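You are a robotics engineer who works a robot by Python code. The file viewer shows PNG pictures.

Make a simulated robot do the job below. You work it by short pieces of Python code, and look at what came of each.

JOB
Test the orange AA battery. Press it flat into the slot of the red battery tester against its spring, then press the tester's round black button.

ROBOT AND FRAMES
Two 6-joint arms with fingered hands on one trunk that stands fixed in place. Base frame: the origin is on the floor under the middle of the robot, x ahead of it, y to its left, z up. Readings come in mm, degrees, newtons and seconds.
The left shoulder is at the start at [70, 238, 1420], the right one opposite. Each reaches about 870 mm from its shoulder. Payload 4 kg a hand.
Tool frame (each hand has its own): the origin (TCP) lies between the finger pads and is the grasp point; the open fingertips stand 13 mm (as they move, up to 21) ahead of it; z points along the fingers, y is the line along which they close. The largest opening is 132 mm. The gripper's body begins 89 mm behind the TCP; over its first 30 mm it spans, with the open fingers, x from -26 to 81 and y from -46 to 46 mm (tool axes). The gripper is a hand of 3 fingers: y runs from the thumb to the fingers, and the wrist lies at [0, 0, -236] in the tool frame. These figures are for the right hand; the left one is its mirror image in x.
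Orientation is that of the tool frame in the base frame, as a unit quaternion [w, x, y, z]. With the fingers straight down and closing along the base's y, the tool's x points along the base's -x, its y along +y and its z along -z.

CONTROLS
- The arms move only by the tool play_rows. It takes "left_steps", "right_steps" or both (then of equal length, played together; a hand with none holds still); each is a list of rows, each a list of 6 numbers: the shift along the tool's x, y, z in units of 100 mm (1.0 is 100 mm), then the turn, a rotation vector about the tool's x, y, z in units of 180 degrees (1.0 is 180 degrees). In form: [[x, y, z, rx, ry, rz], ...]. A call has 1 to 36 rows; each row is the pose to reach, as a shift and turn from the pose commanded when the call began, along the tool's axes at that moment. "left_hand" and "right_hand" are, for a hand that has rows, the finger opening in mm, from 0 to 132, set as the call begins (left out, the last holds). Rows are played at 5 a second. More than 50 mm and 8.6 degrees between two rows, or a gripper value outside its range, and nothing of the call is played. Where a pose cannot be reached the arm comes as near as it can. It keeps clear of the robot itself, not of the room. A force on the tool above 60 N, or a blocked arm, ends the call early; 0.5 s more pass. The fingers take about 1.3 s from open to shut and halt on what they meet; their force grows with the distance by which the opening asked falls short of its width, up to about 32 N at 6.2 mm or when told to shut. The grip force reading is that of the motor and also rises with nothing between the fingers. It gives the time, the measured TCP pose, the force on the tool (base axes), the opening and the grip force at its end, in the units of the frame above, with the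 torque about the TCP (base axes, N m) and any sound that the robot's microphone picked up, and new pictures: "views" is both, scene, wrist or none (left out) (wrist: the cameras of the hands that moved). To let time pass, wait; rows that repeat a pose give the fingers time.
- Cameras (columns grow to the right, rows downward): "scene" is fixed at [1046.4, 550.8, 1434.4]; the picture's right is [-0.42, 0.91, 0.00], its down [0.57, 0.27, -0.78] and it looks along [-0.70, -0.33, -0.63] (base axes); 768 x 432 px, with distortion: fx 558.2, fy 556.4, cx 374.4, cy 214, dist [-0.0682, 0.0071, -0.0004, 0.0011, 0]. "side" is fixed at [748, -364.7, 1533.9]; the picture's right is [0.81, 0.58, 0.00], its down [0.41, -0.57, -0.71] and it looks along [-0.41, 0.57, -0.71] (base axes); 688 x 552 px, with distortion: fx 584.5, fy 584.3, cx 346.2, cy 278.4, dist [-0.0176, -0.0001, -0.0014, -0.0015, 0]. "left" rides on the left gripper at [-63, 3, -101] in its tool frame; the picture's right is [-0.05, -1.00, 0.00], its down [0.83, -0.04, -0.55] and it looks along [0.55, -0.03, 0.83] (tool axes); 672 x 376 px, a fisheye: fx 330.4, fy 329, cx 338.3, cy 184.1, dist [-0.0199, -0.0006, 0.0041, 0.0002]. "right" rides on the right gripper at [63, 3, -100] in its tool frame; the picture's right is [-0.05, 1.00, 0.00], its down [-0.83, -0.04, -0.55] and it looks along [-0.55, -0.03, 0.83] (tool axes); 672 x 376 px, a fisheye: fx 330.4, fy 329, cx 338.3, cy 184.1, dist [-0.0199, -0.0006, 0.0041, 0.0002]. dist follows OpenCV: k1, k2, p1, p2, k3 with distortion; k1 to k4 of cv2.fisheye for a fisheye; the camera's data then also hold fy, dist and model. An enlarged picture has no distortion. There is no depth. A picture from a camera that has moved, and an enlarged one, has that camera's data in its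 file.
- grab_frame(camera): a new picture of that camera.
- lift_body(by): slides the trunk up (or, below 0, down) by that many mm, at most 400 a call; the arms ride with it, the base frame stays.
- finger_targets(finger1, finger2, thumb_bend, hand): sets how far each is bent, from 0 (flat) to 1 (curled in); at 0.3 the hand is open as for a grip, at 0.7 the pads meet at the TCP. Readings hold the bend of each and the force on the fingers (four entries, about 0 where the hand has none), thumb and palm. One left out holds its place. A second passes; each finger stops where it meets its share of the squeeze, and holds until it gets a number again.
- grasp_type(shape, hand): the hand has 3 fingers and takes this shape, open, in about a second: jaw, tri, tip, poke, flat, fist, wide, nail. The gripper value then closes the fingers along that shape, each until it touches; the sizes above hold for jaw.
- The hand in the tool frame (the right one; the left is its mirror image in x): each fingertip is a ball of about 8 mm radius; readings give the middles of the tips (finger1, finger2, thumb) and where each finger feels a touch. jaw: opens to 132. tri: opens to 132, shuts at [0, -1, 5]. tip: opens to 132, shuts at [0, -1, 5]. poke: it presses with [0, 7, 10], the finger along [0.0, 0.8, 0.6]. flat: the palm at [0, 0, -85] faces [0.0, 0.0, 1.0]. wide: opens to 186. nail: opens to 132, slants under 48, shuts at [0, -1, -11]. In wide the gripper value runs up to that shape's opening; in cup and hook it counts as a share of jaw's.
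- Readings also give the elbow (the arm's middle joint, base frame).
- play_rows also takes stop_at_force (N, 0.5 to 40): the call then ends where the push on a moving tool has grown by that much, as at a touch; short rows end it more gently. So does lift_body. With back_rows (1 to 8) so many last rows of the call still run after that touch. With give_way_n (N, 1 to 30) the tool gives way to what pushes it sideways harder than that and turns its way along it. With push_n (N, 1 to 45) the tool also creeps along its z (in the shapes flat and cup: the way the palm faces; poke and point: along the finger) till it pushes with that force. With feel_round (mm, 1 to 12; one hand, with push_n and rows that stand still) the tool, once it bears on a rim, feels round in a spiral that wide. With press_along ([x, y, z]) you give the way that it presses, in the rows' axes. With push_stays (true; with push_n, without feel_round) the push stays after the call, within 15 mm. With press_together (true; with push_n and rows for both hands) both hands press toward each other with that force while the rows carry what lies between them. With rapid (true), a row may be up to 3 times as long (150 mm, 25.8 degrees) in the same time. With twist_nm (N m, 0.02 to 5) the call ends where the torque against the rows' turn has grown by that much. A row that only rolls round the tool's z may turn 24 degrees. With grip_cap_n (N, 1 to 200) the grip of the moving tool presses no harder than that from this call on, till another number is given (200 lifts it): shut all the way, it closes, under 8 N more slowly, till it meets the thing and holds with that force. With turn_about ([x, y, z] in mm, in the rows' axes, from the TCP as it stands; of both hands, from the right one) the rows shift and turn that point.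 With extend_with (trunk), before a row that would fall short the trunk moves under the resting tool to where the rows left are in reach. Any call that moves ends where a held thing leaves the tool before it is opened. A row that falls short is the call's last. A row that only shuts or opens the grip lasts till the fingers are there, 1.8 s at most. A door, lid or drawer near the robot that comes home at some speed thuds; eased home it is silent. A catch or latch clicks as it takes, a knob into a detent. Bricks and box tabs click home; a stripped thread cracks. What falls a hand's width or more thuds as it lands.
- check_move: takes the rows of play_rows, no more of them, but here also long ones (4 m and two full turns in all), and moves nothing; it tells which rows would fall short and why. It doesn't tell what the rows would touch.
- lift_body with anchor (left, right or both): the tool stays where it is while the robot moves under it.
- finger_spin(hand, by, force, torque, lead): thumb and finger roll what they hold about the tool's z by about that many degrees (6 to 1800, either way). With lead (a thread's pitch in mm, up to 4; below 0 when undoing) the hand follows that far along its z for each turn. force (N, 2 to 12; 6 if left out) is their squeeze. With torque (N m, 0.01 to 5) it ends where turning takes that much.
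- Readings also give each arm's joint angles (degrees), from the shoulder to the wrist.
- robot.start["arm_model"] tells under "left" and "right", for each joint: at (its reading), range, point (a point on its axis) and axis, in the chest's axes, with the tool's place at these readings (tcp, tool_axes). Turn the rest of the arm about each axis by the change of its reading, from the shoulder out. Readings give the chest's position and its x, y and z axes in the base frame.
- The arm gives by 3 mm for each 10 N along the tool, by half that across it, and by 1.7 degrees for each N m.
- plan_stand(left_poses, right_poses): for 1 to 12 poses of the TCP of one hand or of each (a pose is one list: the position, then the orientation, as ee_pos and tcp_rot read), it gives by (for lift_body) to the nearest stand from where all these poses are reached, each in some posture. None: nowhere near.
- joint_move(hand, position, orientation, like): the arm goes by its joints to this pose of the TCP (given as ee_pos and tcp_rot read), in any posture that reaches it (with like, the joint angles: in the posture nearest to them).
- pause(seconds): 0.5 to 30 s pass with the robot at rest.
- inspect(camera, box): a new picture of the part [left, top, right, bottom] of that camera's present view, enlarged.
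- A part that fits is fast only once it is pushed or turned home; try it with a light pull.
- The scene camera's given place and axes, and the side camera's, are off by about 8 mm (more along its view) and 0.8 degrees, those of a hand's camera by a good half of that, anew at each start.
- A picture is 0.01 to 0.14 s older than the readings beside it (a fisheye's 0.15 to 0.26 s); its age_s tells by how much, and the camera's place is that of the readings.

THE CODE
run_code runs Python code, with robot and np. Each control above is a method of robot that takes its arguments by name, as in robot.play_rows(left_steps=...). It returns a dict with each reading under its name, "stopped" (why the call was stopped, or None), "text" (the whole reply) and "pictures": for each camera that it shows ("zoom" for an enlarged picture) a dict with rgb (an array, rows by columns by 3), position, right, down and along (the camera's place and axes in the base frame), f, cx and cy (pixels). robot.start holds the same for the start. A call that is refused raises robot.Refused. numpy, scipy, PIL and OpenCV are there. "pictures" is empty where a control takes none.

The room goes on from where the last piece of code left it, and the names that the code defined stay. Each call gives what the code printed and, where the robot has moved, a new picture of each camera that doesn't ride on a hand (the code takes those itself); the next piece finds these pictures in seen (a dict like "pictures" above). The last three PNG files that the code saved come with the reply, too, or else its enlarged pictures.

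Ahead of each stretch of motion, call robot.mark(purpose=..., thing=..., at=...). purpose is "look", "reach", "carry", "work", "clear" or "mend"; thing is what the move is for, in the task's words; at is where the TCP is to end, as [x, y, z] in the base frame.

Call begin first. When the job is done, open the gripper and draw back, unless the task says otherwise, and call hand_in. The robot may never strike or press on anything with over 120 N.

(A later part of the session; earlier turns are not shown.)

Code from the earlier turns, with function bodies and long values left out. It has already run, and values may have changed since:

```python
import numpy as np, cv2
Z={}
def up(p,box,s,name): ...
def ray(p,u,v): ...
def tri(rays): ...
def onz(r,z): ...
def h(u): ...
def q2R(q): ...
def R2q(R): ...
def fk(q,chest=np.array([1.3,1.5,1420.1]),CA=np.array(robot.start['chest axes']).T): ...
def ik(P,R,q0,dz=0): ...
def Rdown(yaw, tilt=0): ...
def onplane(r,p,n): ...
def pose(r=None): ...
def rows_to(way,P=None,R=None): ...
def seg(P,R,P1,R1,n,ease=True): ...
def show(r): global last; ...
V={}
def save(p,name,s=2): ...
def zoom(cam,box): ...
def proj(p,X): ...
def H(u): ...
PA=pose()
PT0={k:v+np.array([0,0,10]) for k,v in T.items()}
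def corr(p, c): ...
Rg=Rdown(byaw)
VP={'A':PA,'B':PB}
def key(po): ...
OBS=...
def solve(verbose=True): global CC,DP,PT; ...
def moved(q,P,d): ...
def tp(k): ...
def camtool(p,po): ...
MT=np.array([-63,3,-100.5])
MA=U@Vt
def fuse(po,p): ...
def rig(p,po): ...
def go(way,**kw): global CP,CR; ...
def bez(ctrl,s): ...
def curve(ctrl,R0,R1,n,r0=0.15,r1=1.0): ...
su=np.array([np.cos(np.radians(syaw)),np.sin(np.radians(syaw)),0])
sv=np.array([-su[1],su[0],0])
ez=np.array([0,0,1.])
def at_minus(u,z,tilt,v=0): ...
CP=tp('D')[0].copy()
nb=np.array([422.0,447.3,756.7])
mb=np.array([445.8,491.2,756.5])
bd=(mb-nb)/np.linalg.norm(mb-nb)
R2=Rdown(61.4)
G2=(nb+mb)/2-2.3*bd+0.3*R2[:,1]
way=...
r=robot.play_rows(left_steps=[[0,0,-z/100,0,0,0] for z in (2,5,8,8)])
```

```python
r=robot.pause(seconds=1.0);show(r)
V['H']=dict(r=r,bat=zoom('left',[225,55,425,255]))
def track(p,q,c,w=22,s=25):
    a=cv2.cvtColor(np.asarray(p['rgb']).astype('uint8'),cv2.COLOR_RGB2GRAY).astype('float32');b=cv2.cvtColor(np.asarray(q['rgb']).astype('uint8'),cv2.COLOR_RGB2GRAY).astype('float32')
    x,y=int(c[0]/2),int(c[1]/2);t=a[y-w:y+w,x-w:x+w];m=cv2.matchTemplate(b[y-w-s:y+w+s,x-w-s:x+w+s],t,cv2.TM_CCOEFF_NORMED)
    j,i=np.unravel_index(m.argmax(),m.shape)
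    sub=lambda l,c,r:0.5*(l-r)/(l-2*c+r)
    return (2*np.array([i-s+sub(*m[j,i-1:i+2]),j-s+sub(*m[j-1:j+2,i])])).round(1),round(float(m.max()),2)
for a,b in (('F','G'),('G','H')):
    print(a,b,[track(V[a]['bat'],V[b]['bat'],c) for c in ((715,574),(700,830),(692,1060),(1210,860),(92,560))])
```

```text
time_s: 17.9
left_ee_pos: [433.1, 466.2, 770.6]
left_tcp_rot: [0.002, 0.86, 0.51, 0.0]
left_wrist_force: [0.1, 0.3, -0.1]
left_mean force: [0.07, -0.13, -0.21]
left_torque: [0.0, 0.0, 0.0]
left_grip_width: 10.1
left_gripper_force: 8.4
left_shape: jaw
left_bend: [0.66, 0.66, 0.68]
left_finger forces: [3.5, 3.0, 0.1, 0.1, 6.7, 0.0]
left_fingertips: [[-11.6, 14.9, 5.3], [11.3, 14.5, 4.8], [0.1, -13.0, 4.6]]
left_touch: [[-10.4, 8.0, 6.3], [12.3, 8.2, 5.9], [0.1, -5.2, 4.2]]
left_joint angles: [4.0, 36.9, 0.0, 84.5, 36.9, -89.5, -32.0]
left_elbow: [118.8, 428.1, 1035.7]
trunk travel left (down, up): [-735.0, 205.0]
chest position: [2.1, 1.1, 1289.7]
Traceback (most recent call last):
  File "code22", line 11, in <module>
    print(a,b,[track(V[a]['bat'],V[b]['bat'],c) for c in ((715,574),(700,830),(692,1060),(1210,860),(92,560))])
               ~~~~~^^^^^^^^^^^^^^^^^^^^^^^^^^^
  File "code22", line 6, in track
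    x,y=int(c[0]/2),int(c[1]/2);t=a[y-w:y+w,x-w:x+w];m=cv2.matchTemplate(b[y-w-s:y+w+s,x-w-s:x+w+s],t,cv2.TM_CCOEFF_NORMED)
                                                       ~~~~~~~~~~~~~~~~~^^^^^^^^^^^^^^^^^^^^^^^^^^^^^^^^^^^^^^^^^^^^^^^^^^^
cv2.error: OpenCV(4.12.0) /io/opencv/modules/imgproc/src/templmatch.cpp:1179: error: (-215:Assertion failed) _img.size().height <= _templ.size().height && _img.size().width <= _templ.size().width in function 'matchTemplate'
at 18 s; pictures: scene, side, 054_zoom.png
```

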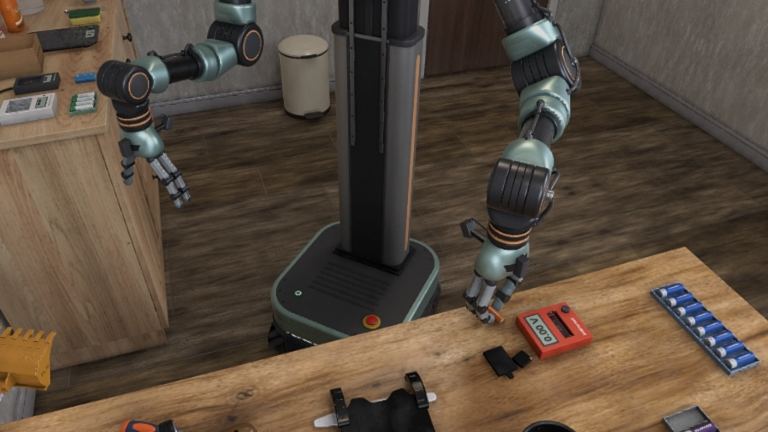

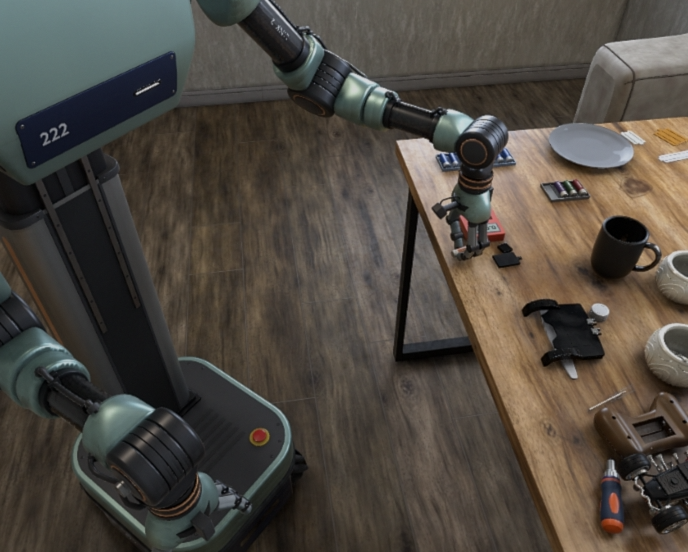

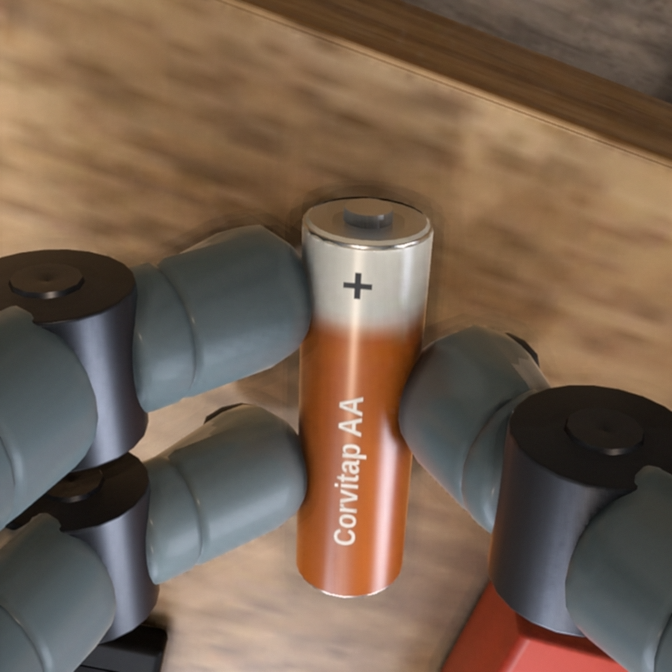

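```python
for a,b in (('F','G'),('G','H')):
    print(a,b,[track(V[a]['bat'],V[b]['bat'],c,s=10) for c in ((715,574),(700,830),(692,1060),(1210,860))])
def toolcam(p):
    q=dict(p);q['position']=MT.copy();q['right'],q['down'],q['along']=MA.T
    return corr(q,CC['left'])
tc=toolcam(V['H']['bat'])
for z in (7.5,8,8.5,9):
    n=onz(ray(tc,h(736),h(414)),z);m=onz(ray(tc,h(700),h(1133)),z);pl=onz(ray(tc,h(715),h(571.5)),z-7.1)
    print(z,n.round(1),m.round(1),pl.round(1),'dia',round((866-604)/2/tc['f']*proj(tc,n+[1.5,0,0])[1],2))
P,R=tp('B');tcB=toolcam(V['B']['bat']);n=R.T@(PT['nub']-P);print('B',n,R.T@(PT['minus']-P),(888-626)/2/tcB['f']*proj(tcB,n+[1.5,0,0])[1])
# hand pose now, from the tester's corner and readings
PH=pose();fuse(PH,V['H']['bat']);print(PH[0],V['G']['r']['left_ee_pos'],V['F']['r']['left_ee_pos'])
ps=corr(V['G']['sc'],CC['scene']);pd=corr(V['G']['sd'],CC['side'])
print('minus',onz(ray(ps,h(805),h(607)),762.7),'plus',onz(ray(pd,h(471),h(676)),769.8))
```

```text
F G [(array([ 1.1, -4.3]), 0.98), (array([ 0. , -3.9]), 1.0), (array([-0.8, -3. ]), 0.96), (array([-0.8,  0. ]), 0.96)]
G H [(array([ 0., -0.]), 1.0), (array([-0.1, -0. ]), 1.0), (array([-0.1, -0. ]), 1.0), (array([0.2, 0.2]), 0.98)]
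7.5 [-22.3   0.4   7.5] [28.5  0.6  7.5] [-16.3   1.2   0.4] dia 14.21
8 [-22.1   0.4   8. ] [28.9  0.6  8. ] [-16.1   1.2   0.9] dia 14.27
8.5 [-21.9   0.4   8.5] [29.4  0.6  8.5] [-15.9   1.2   1.4] dia 14.34
9 [-21.7   0.4   9. ] [29.8  0.6  9. ] [-15.6   1.2   1.9] dia 14.41
B [-22.74285014  -0.69701032   8.64191727] [27.28379702 -0.84474469  9.05245145] 14.302767528276377
[433.08007962 466.47687452 770.18563871] [433.3, 466.0, 770.6] [432.1, 467.4, 764.7]
minus [446.51647141 490.38418496 762.7       ] plus [426.03575565 451.75924524 769.8       ]
at 18 s; pictures: none, as the robot has not moved
```

```python
CP=np.array([433.3,466.2,770.4]);CR=R2.copy()
SC=np.mean([PT[k] for k in ('slot nr','slot nl','slot fl','slot fr')],0)
MIN=np.array([28.2,0.6,7.9]);NUB=np.array([-22.1,0.4,7.9])
Ph,Rh=at_minus(22,19,8);print(SC,Ph)
way=curve([CP,CP+[0,0,54],Ph+[3,-15,30],Ph],CR,Rh,15)
robot.mark(purpose='carry',thing='orange AA battery',at=[float(x) for x in at_minus(25,4.3,8)[0]])
r=go(way+[way[-1]])
V['I']=dict(r=r,bat=zoom('left',[225,55,425,255]),wide=zoom('left',[150,0,520,330]),sd=zoom('side',[440,175,520,250]),sc=zoom('scene',[505,285,605,362]))
save(V['I']['bat'],'a.png');save(V['I']['wide'],'b.png');save(V['I']['sc'],'c.png')
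```

```text
[416.44022457 574.02233226 769.04328678] [412.59299036 571.04744515 799.79108597]
time_s: 21.4
left_ee_pos: [413.7, 572.1, 799.0]
left_tcp_rot: [0.028, 0.923, 0.38, -0.064]
left_wrist_force: [0.8, -0.7, -0.4]
left_torque: [-0.01, 0.01, 0.01]
left_grip_width: 11.3
left_gripper_force: 8.0
left_shape: jaw
left_bend: [0.67, 0.67, 0.67]
left_finger forces: [3.3, 3.2, 0.0, 0.1, 6.5, 0.0]
left_fingertips: [[-11.6, 14.9, 5.3], [11.3, 14.5, 4.8], [0.1, -13.0, 4.6]]
left_touch: [[-11.3, 8.9, 6.5], [12.0, 7.8, 5.3], [-0.2, -7.2, 5.4]]
left_joint angles: [12.0, 47.8, 0.0, 64.9, 50.3, -91.8, -63.8]
left_elbow: [145.8, 475.1, 1083.4]
left joints allow a turn about the tool's z of: [100.0, -230.0]
trunk travel left (down, up): [-735.0, 205.0]
chest position: [3.4, 1.5, 1288.3]
stopped None cmd [412.6 571.  799.8]
at 21 s; pictures: scene, side, a.png, b.png, c.png
```

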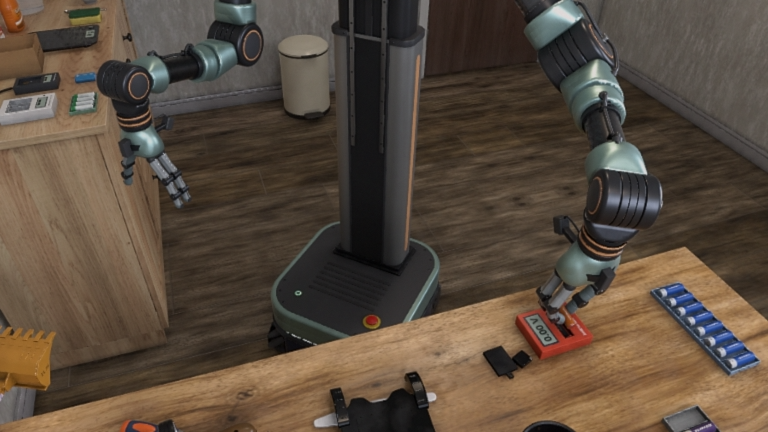

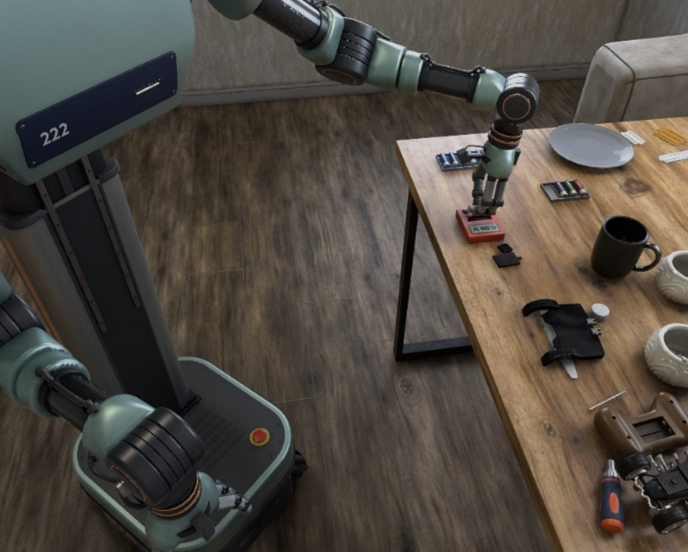

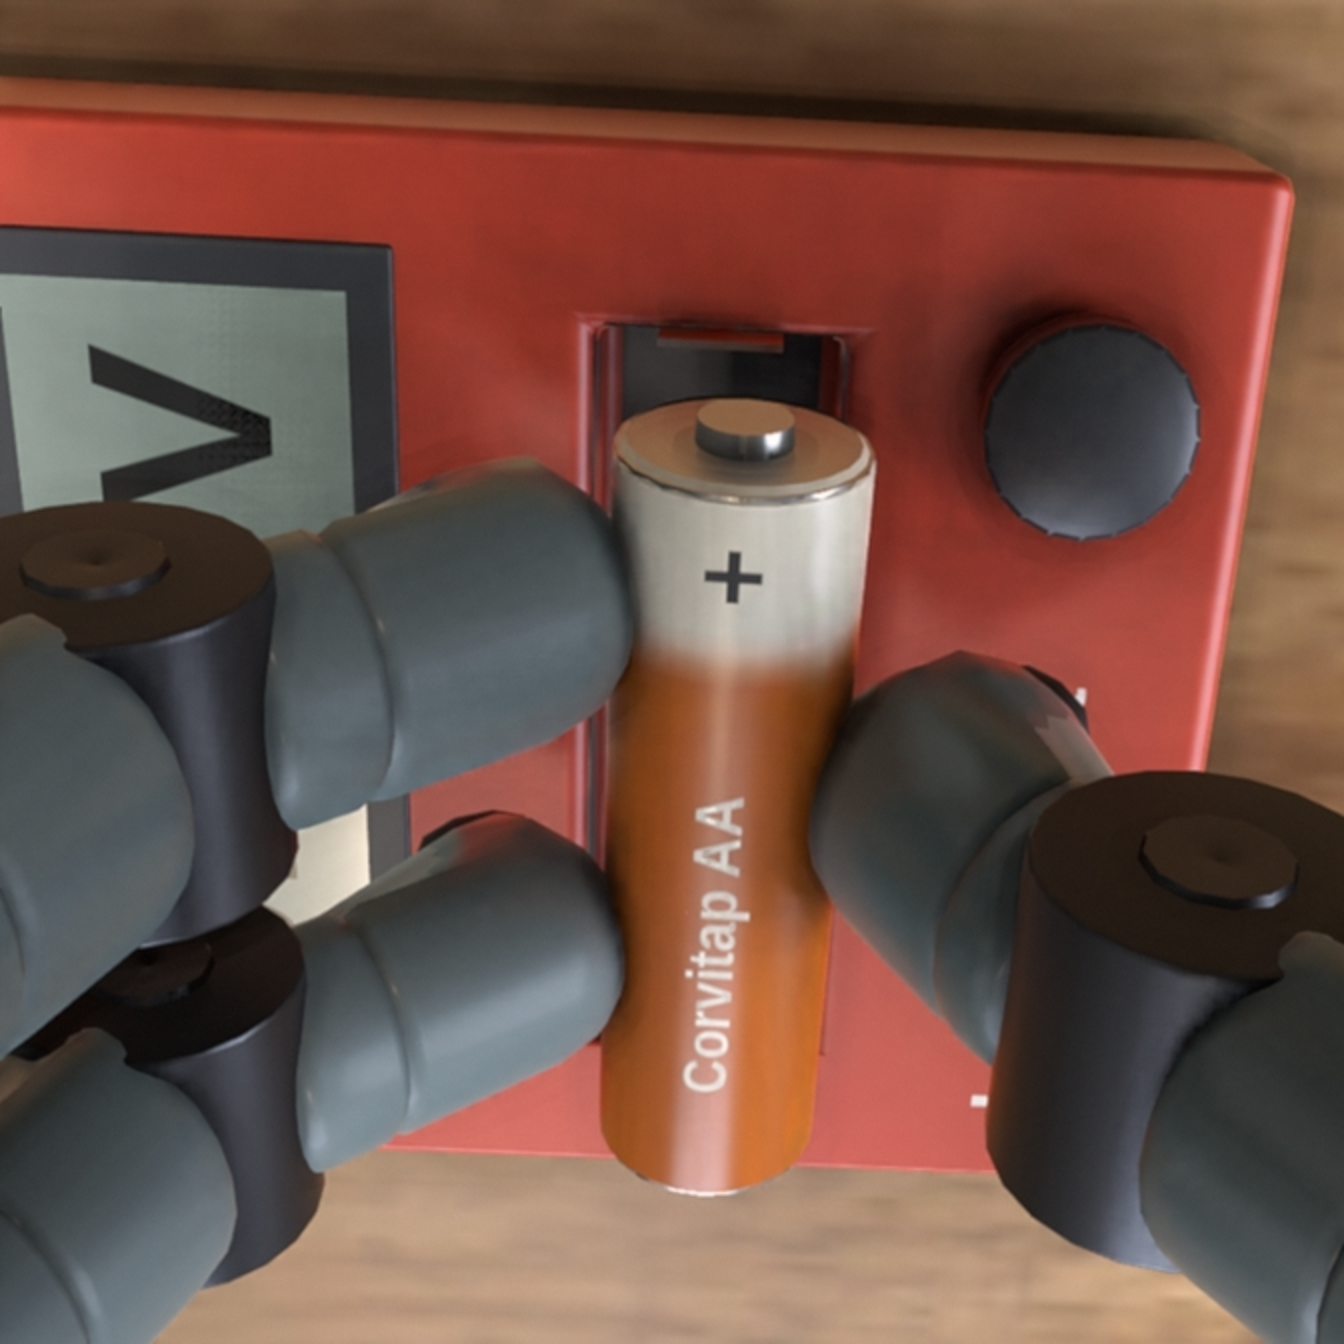

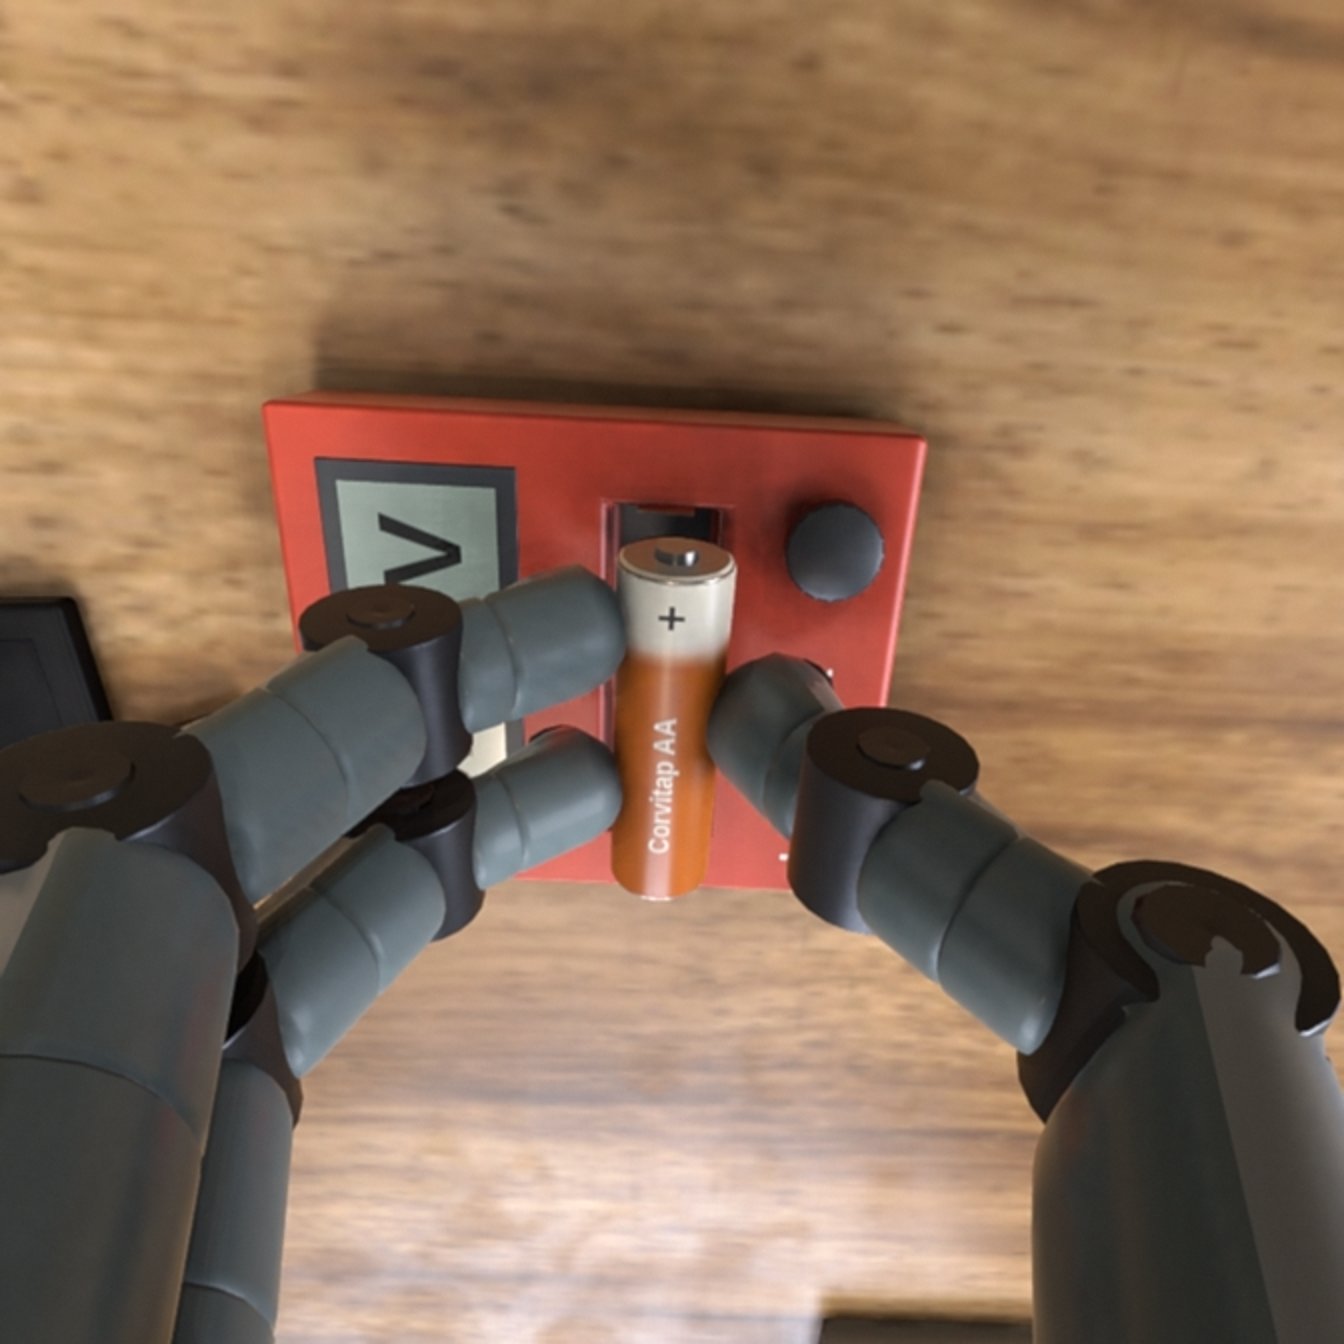

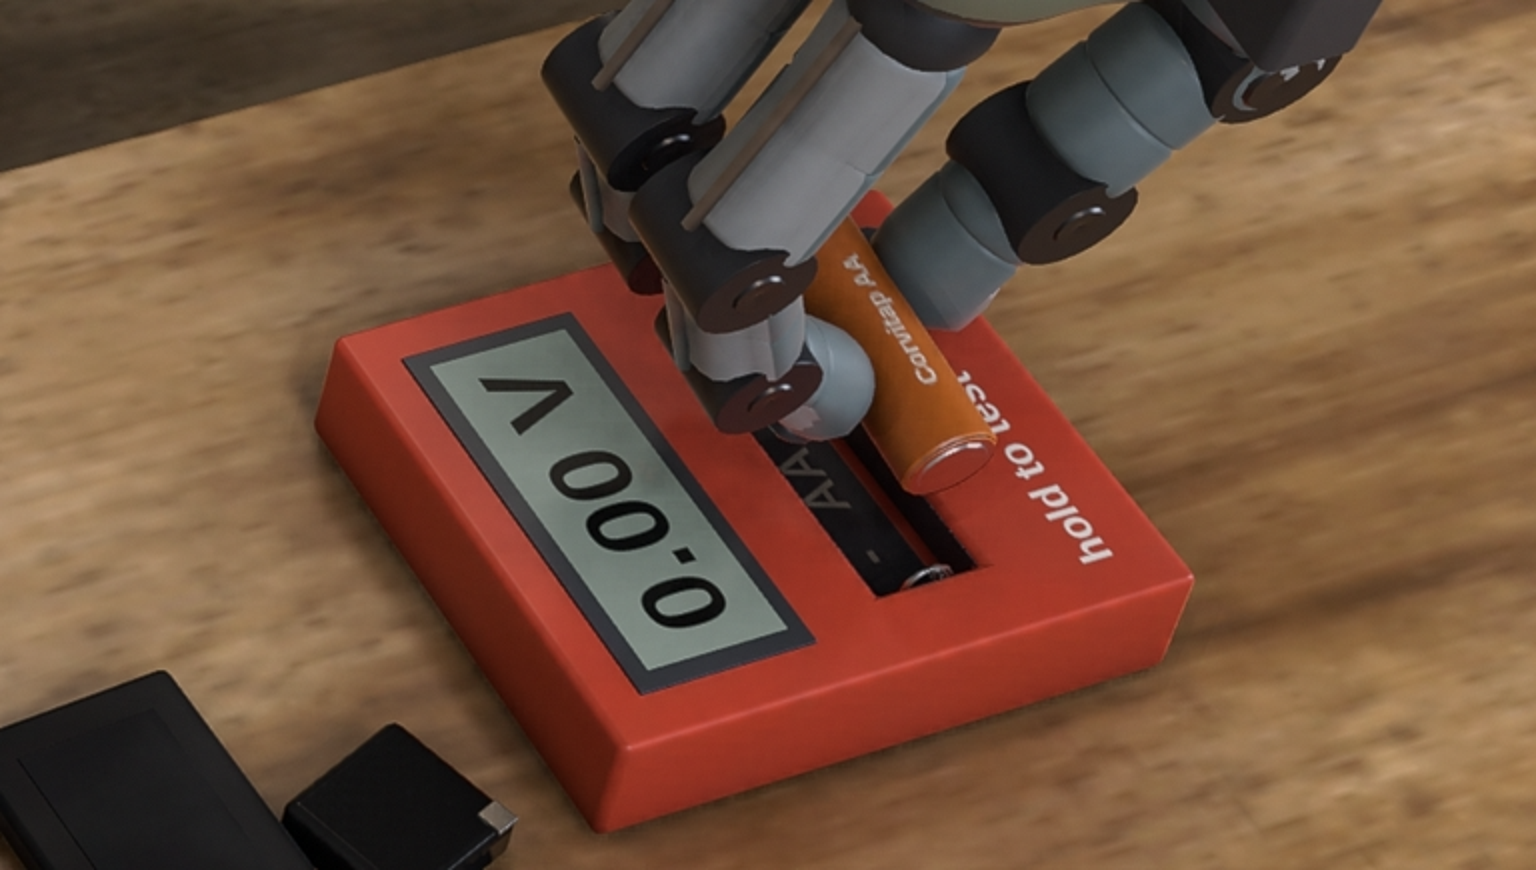

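```python
PI=pose();fuse(PI,V['I']['bat']);rig(V['I']['bat'],PI);rig(V['I']['wide'],PI);VP['I']=PI
for k,uv,sg in (('lcd nl',(392,246),3),('slot nr',(576,314),4),('slot nl',(876,331),4),('slot fr',(586,1046),5),('slot fl',(826,1055),5),('top near-left',(1288,184),8),('button',(1093,432),5)):
    OBS.append(('left',V['I']['bat'],k,uv,sg,PI))
for k,uv,sg in (('lcd nr',(314,457),2),('top near-right',(265,405),4)):
    OBS.append(('left',V['I']['wide'],k,uv,sg,PI))
solve()
P,R=tp('I')
SC=np.mean([PT[k] for k in ('slot nr','slot nl','slot fl','slot fr')],0)
d=(PT['slot fl']+PT['slot fr']-PT['slot nl']-PT['slot nr'])/2;print('slot',SC,np.linalg.norm(d),np.degrees(np.arctan2(d[1],d[0])))
tc=toolcam(V['I']['bat'])
NUB=onz(ray(tc,h(746),h(417)),7.8);m=onz(ray(tc,h(707),h(1133)),7.8);MIN=NUB+(m-NUB)/np.linalg.norm(m-NUB)*50.2;print(NUB,m,MIN)
def sl(X): X=X-SC;return np.array([X@su,X@sv,X[2]]).round(2)
print('nub',sl(P+R@NUB),'minus',sl(P+R@MIN),'tcp',sl(P),'cmd',sl(CP),'button',sl(PT['button']))
p=moved(corr(V['I']['bat'],CC['left']),PI[0],DP['I'])
for n,uv,z in (('inner nr',(604,324),-1),('inner nl',(846,337),-1),('plate top front l',(659,344),2),('plate top front r',(782,351),2),('plate top back',(720,338),2)):
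    print(n,sl(onz(ray(p,h(uv[0]),h(uv[1])),SC[2]+z)))
ps=corr(V['I']['sc'],CC['scene']);print('minus by scene',sl(onz(ray(ps,h(955),h(468)),(P+R@MIN)[2])))
pa=moved(corr(V['A']['tes'],CC['left']),PA[0],DP['A']);pd=corr(Z['d2'],CC['side'])
print('spring tip',*[sl(x) if i==0 else x for i,x in enumerate(tri([ray(pa,h(616),h(937)),ray(pd,520,292)]))])
print('spring top',sl(onplane(ray(pd,527,262),SC,sv)),'spring bottom',sl(onplane(ray(pd,531,323),SC,sv)))
p3=corr(Z['s3'],CC['scene'])
print('plate nub',sl(onplane(ray(p3,282,95),SC,sv)),'floor AA',[ (sl(x) if i==0 else x) for i,x in enumerate(tri([ray(pa,h(650),h(825)),ray(p3,435,332)]))])
save(V['I']['sd'],'a.png')
```

```text
cost 20.23207551040411
scene [ -2.84  -1.21 -13.85   0.34  -0.15  -0.91]
side [-1.42 -2.18  0.96  0.21  0.18 -0.11]
left [ 2.42 -0.92  3.57 -0.01 -0.1  -0.12]
A [ 0.46  0.12 -0.65 -0.01 -0.03 -0.02] [427.1 466.6 822.3] [-1.9  0.1  0.3]
B [ 0.3  -0.03  0.4   0.01  0.    0.03] [432.7 467.4 765.4] [-2. -0.  0.]
D [-1.97  0.22  0.17  0.   -0.    0.06] [430.7 468.7 782. ] [430.7 468.7 782. ]
I [ 0.19 -0.27 -0.14 -0.01 -0.   -0.05] [412.8 572.2 798.3] [412.8 572.2 798.3]
bot far-right [482.2 561.  750.2]
bot near-right [429.2 508.1 750. ]
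button [383.8 575.1 773.8]
lcd fl [453.5 580.7 769.8]
lcd fr [473.1 560.9 769.8]
lcd nl [409.5 536.9 769.8]
lcd nr [429.2 517.1 769.8]
minus [445.3 491.7 756.4]
nub [421.  447.9 756.7]
plus [424.1 453.  763.7]
slot fl [429.1 600.3 769.3]
slot fr [442.2 586.8 769.2]
slot nl [390.3 561.7 769.2]
slot nr [403.6 548.1 769.3]
top far-left [418.4 625.4 769.1]
top far-right [482.3 561.  769. ]
top near-left [365.  572.3 769.1]
top near-right [429.3 508.  769.3]
[('left', 'A', 'minus', array([1.2, 7. ])), ('left', 'B', 'top near-right', array([ 6.6, -2.3])), ('left', 'I', 'slot nr', array([ 6.7, -0.1])), ('left', 'I', 'slot fr', array([-8.2, -2.4])), ('left', 'A', 'tip', array([-13.7,   5. ])), ('left', 'A', 'tip', array([16.5,  1.2])), ('left', 'B', 'tip', array([-6.4, -6.6])), ('left', 'B', 'tip', array([ 8.7, -3.1])), ('side', 'B', 'tip', array([-5.9, -6.7]))]
slot [416.31254071 574.21539591 769.25482017] 54.64440360132713 44.96988242880261
[-22.08507882  -0.13227636   7.8       ] [28.80234508  0.11664033  7.8       ] [28.11432063  0.11327485  7.8       ]
nub [-26.83   1.2   24.41] minus [22.88  0.83 17.45] tcp [-3.88  1.03 29.07] cmd [-4.87  0.37 30.54] button [-22.48  23.53   4.53]
inner nr [-26.64  -8.27  -1.  ]
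inner nl [-26.61   7.58  -1.  ]
plate top front l [-26.12  -4.53   2.  ]
plate top front r [-26.08   3.38   2.  ]
plate top back [-26.69  -0.63   2.  ]
minus by scene [21.79  2.18 17.45]
spring tip [25.09 -0.39 -1.46] [0.1455438157231689, 0.14554381572331593]
spring top [25.37  0.    3.5 ] spring bottom [27.94  0.   -7.3 ]
plate nub [-26.51   0.    -2.28] floor AA [array([15.31,  0.37, -8.56]), [0.08535342959414947, 0.0853534295939887]]
at 21 s; pictures: a.png
```

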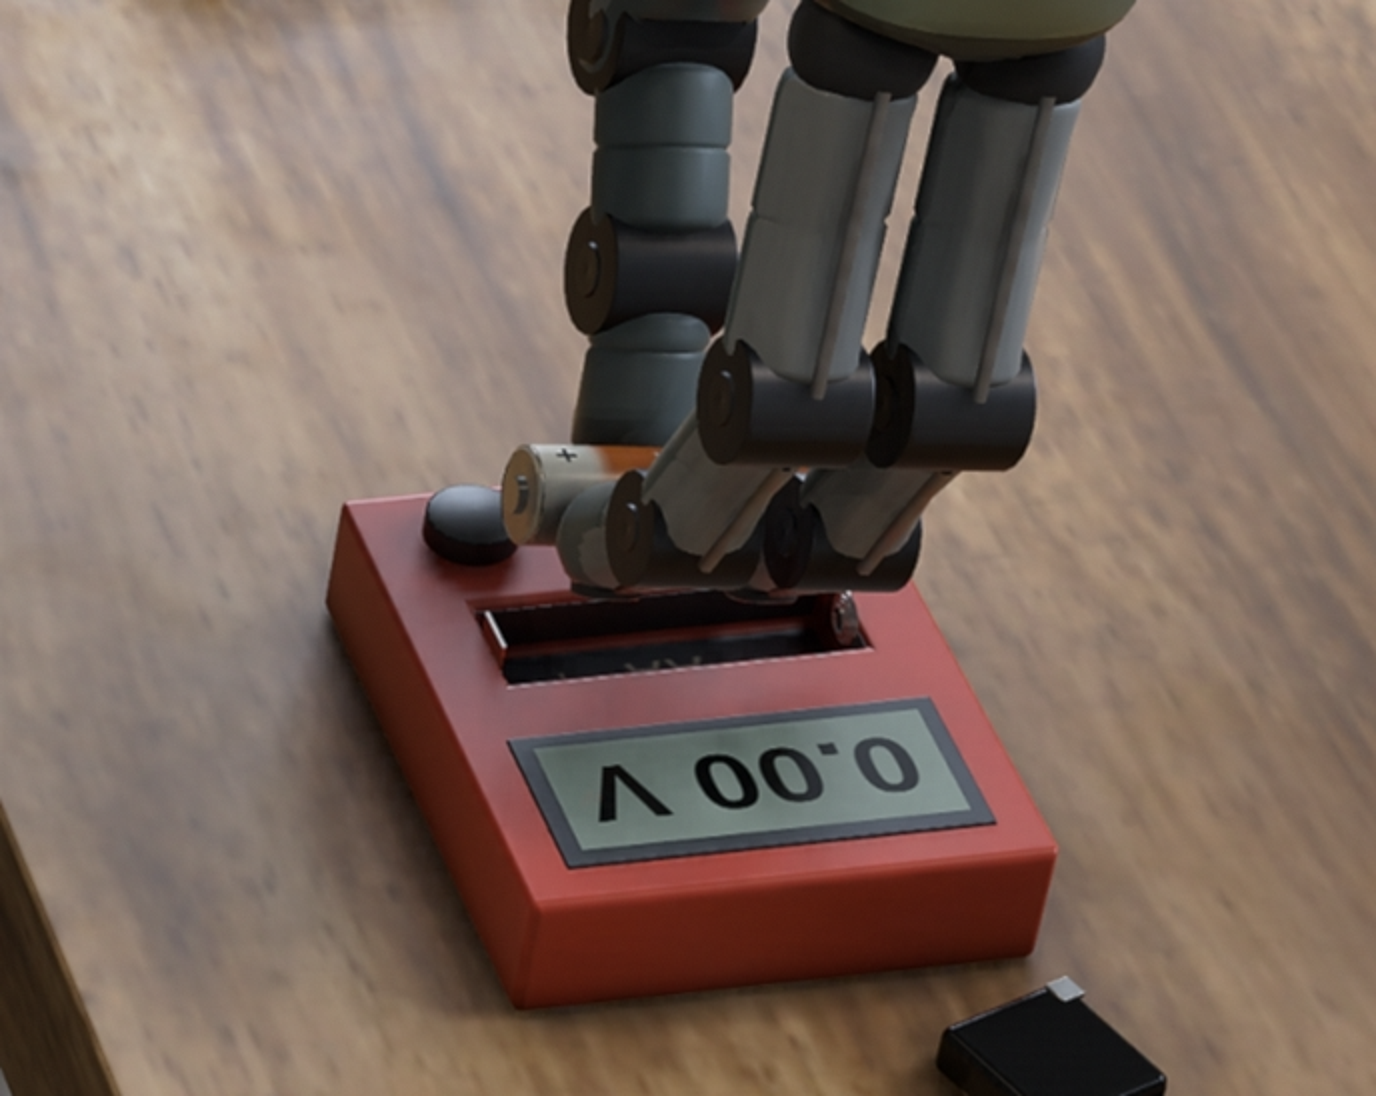

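```python
CP=tp('I')[0].copy()
syaw=44.95;su=np.array([np.cos(np.radians(syaw)),np.sin(np.radians(syaw)),0]);sv=np.array([-su[1],su[0],0])
way=[at_minus(u,z,t,v) for u,z,t,v in ((23.3,15,8,0.2),(23.8,12,8,-0.3),(24.1,9,8,-0.3),(24.4,7,7.5,-0.3),(24.7,5.7,6.8,-0.3),(24.9,4.8,6,-0.3),(24.9,4.2,5.5,-0.3),(24.9,3.7,5.5,-0.3),(24.9,3.7,5.5,-0.3))]
r=go(way,stop_at_force=2.5)
V['J']=dict(r=r,bat=zoom('left',[225,55,425,255]),sd=zoom('side',[450,190,510,245]),sc=zoom('scene',[525,298,595,352]))
save(V['J']['bat'],'a.png');save(V['J']['sd'],'b.png');save(V['J']['sc'],'c.png')
```

```text
time_s: 23.3
left_ee_pos: [414.3, 571.1, 784.7]
left_tcp_rot: [0.019, 0.924, 0.38, -0.045]
left_wrist_force: [-0.3, 0.3, 0.3]
left_torque: [-0.02, 0.0, -0.02]
left_grip_width: 11.3
left_gripper_force: 8.1
left_shape: jaw
left_bend: [0.67, 0.67, 0.67]
left_finger forces: [3.4, 3.9, 0.0, 0.0, 6.6, 0.1]
left_fingertips: [[-11.6, 14.9, 5.3], [11.3, 14.5, 4.8], [0.1, -13.0, 4.6]]
left_touch: [[-11.4, 7.8, 6.5], [12.2, 7.9, 6.9], [0.2, -7.2, 5.6]]
left_joint angles: [10.4, 46.9, 0.0, 65.4, 48.9, -88.2, -63.3]
left_elbow: [138.5, 473.5, 1078.7]
left joints allow a turn about the tool's z of: [100.0, -230.0]
trunk travel left (down, up): [-735.0, 205.0]
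chest position: [3.3, 1.4, 1288.3]
stopped None cmd [414.8 572.4 783.4]
at 23 s; pictures: scene, side, a.png, b.png, c.png
```

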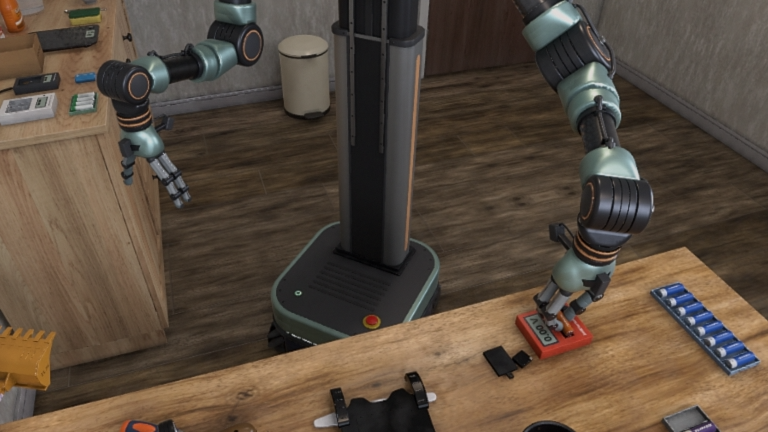

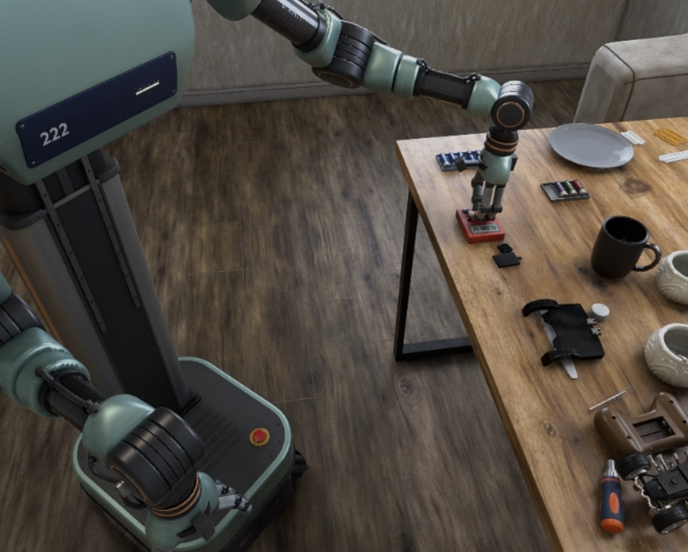

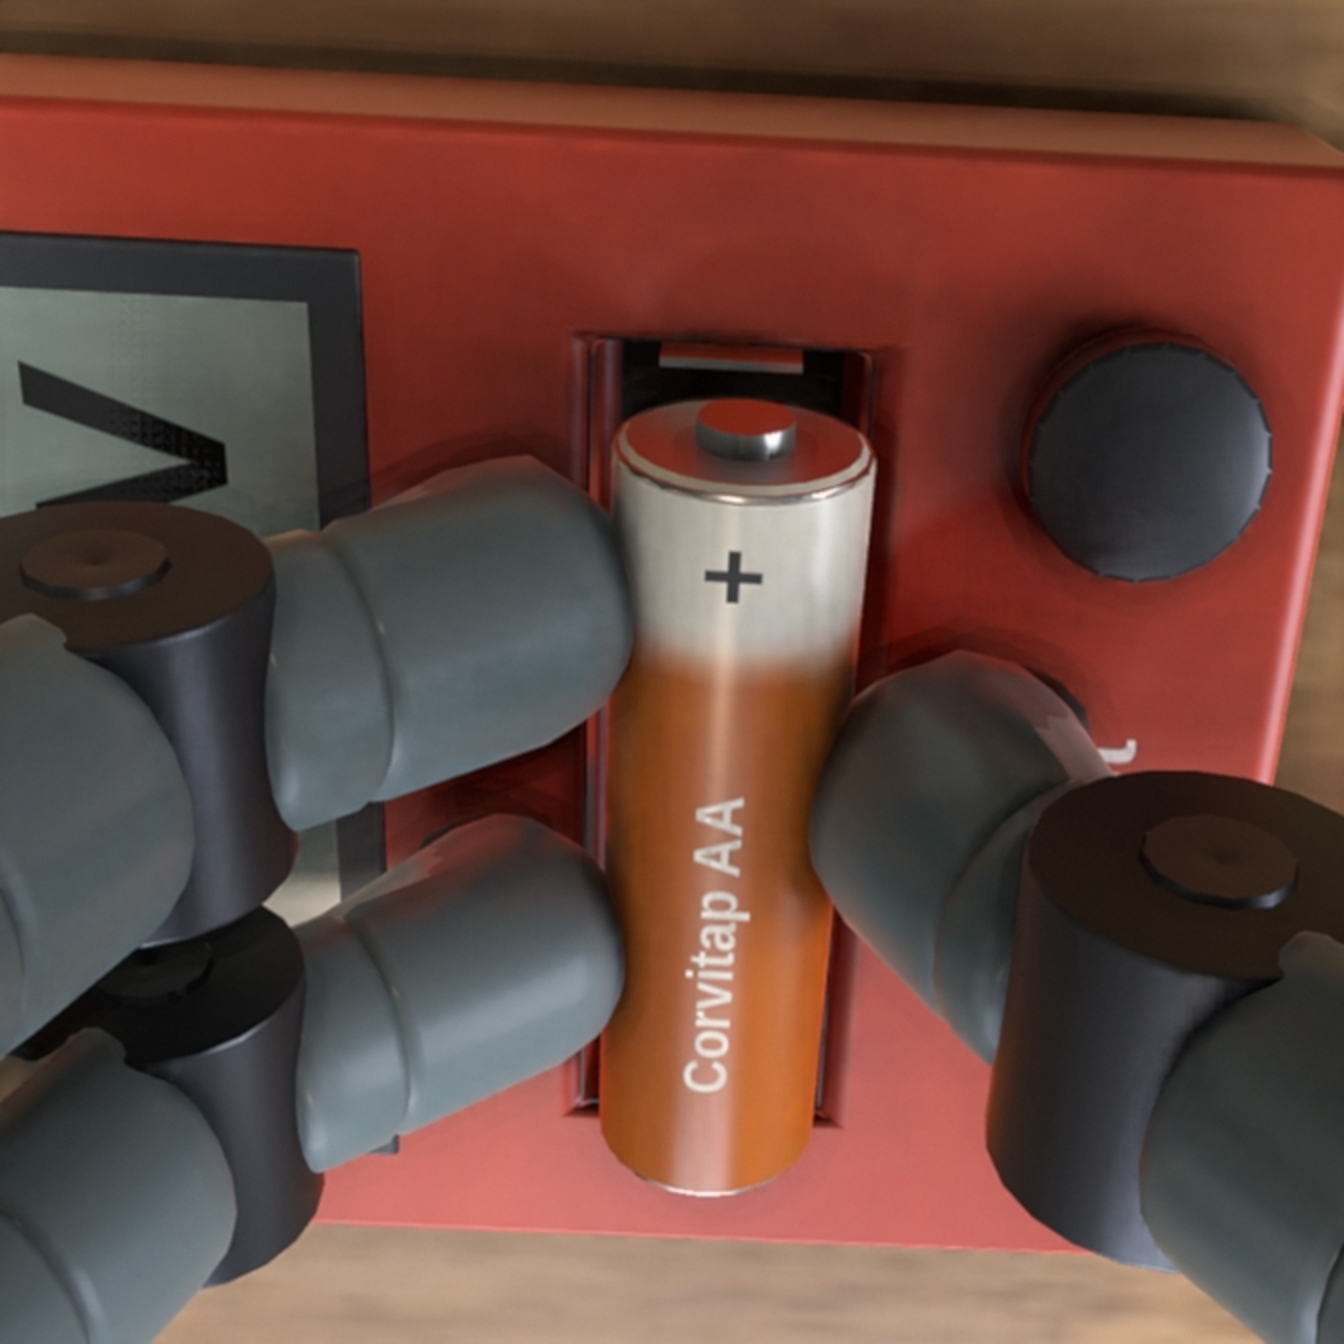

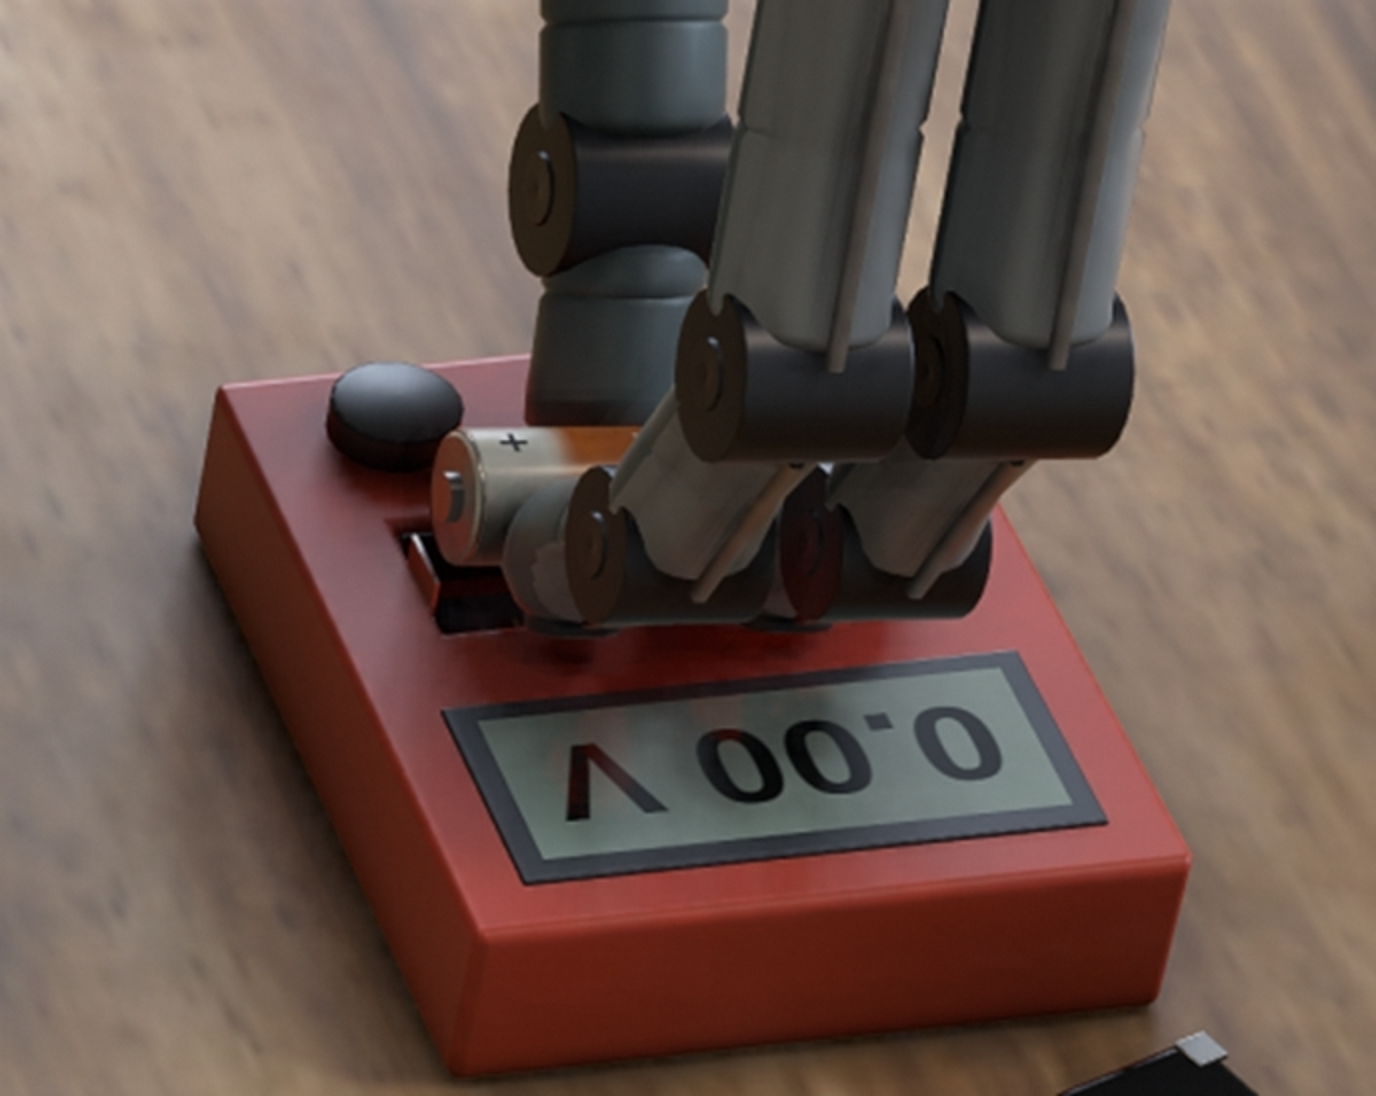

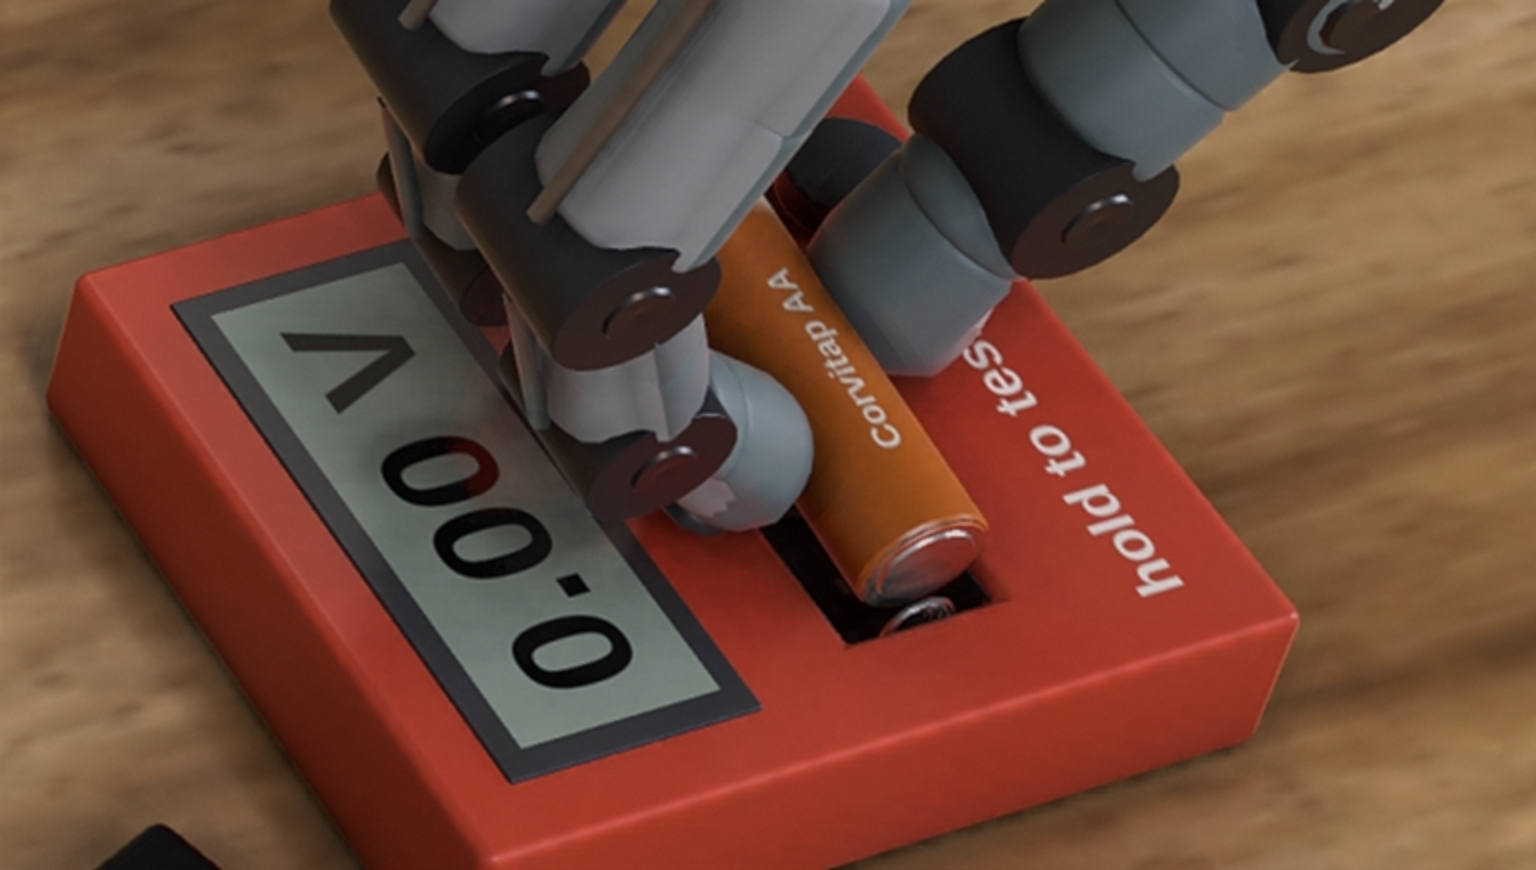

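```python
PJ=pose();fuse(PJ,V['J']['bat']);rig(V['J']['bat'],PJ);VP['J']=PJ
for k,uv,sg in (('lcd nl',(360,251),3),('slot nr',(568,329),4),('slot nl',(900,348),4),('slot fr',(562,1117),4),('slot fl',(843,1128),4),('lcd fl',(398,1154),3),('button',(1151,460),5)):
    OBS.append(('left',V['J']['bat'],k,uv,sg,PJ))
OBS+=[('left',V['J']['bat'],'nubJ',(746,417),3,PJ),('side',V['J']['sd'],'nubJ',(445,498),4,None),
      ('left',V['J']['bat'],'plusJ',(733,577),2,PJ),('side',V['J']['sd'],'plusJ',(513,442),2,None),
      ('left',V['J']['bat'],'minusJ',(707,1127),8,PJ),('scene',V['J']['sc'],'minusJ',(928,566),4,None)]
PT0.update(nubJ=SC-25*su+8*ez,plusJ=SC-20*su+15*ez,minusJ=SC+25*su+5*ez)
solve(False)
SC=np.mean([PT[k] for k in ('slot nr','slot nl','slot fl','slot fr')],0);print(SC)
P,R=tp('J');print(P,DP['J'])
print('model nub',sl(P+R@NUB),'minus',sl(P+R@MIN),'tcp',sl(P),'cmd',sl(CP))
for n in ('nubJ','plusJ','minusJ'): print(n,sl(PT[n]),(R.T@(PT[n]-P)).round(1))
print(np.linalg.norm(PT['nubJ']-PT['minusJ']),np.linalg.norm(PT['nub']-PT['minus']))
for n in ('slot nr','slot nl','slot fl','slot fr','button'): print(n,sl(PT[n]))
p=moved(corr(V['J']['bat'],CC['left']),PJ[0],DP['J'])
for n,uv,z in (('inner nr',(598,340),-1),('inner nl',(872,353),-1),('inner fr',(580,1104),-1),('inner fl',(822,1113),-1),('plate top front l',(659,366),2),('plate top front r',(803,374),2)):
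    print(n,sl(onz(ray(p,h(uv[0]),h(uv[1])),SC[2]+z)))
```

```text
[416.34894611 574.04446453 769.46145445]
[414.24522937 572.642043   784.03707935] [ 1.12652953e-01  1.44654057e-01 -1.32754248e-01 -7.11000707e-05
 -6.91302580e-03  1.62071544e-02]
model nub [-25.22   0.72   8.96] minus [24.74  0.23  4.08] tcp [-2.48  0.49 14.58] cmd [-2.24 -0.04 13.95]
nubJ [-25.49   0.72  10.06] [-22.5  -0.1   6.7]
plusJ [-18.99   0.4   16.93] [-16.7   0.2  -0.7]
minusJ [24.25  0.31  5.08] [27.5  0.   6.9]
49.99274256916225 50.0688185145041
slot nr [-2.74e+01 -9.59e+00  2.00e-02]
slot nl [-2.722e+01  9.530e+00 -1.000e-02]
slot fl [27.42  9.59 -0.  ]
slot fr [27.21 -9.53 -0.  ]
button [-22.5   23.8    4.35]
inner nr [-26.59  -8.01  -1.  ]
inner nl [-26.61   7.91  -1.  ]
inner fr [26.92 -8.8  -1.  ]
inner fl [26.86  8.27 -1.  ]
plate top front l [-26.01  -4.32   2.  ]
plate top front r [-25.95   3.88   2.  ]
at 23 s; pictures: none, as the robot has not moved
```

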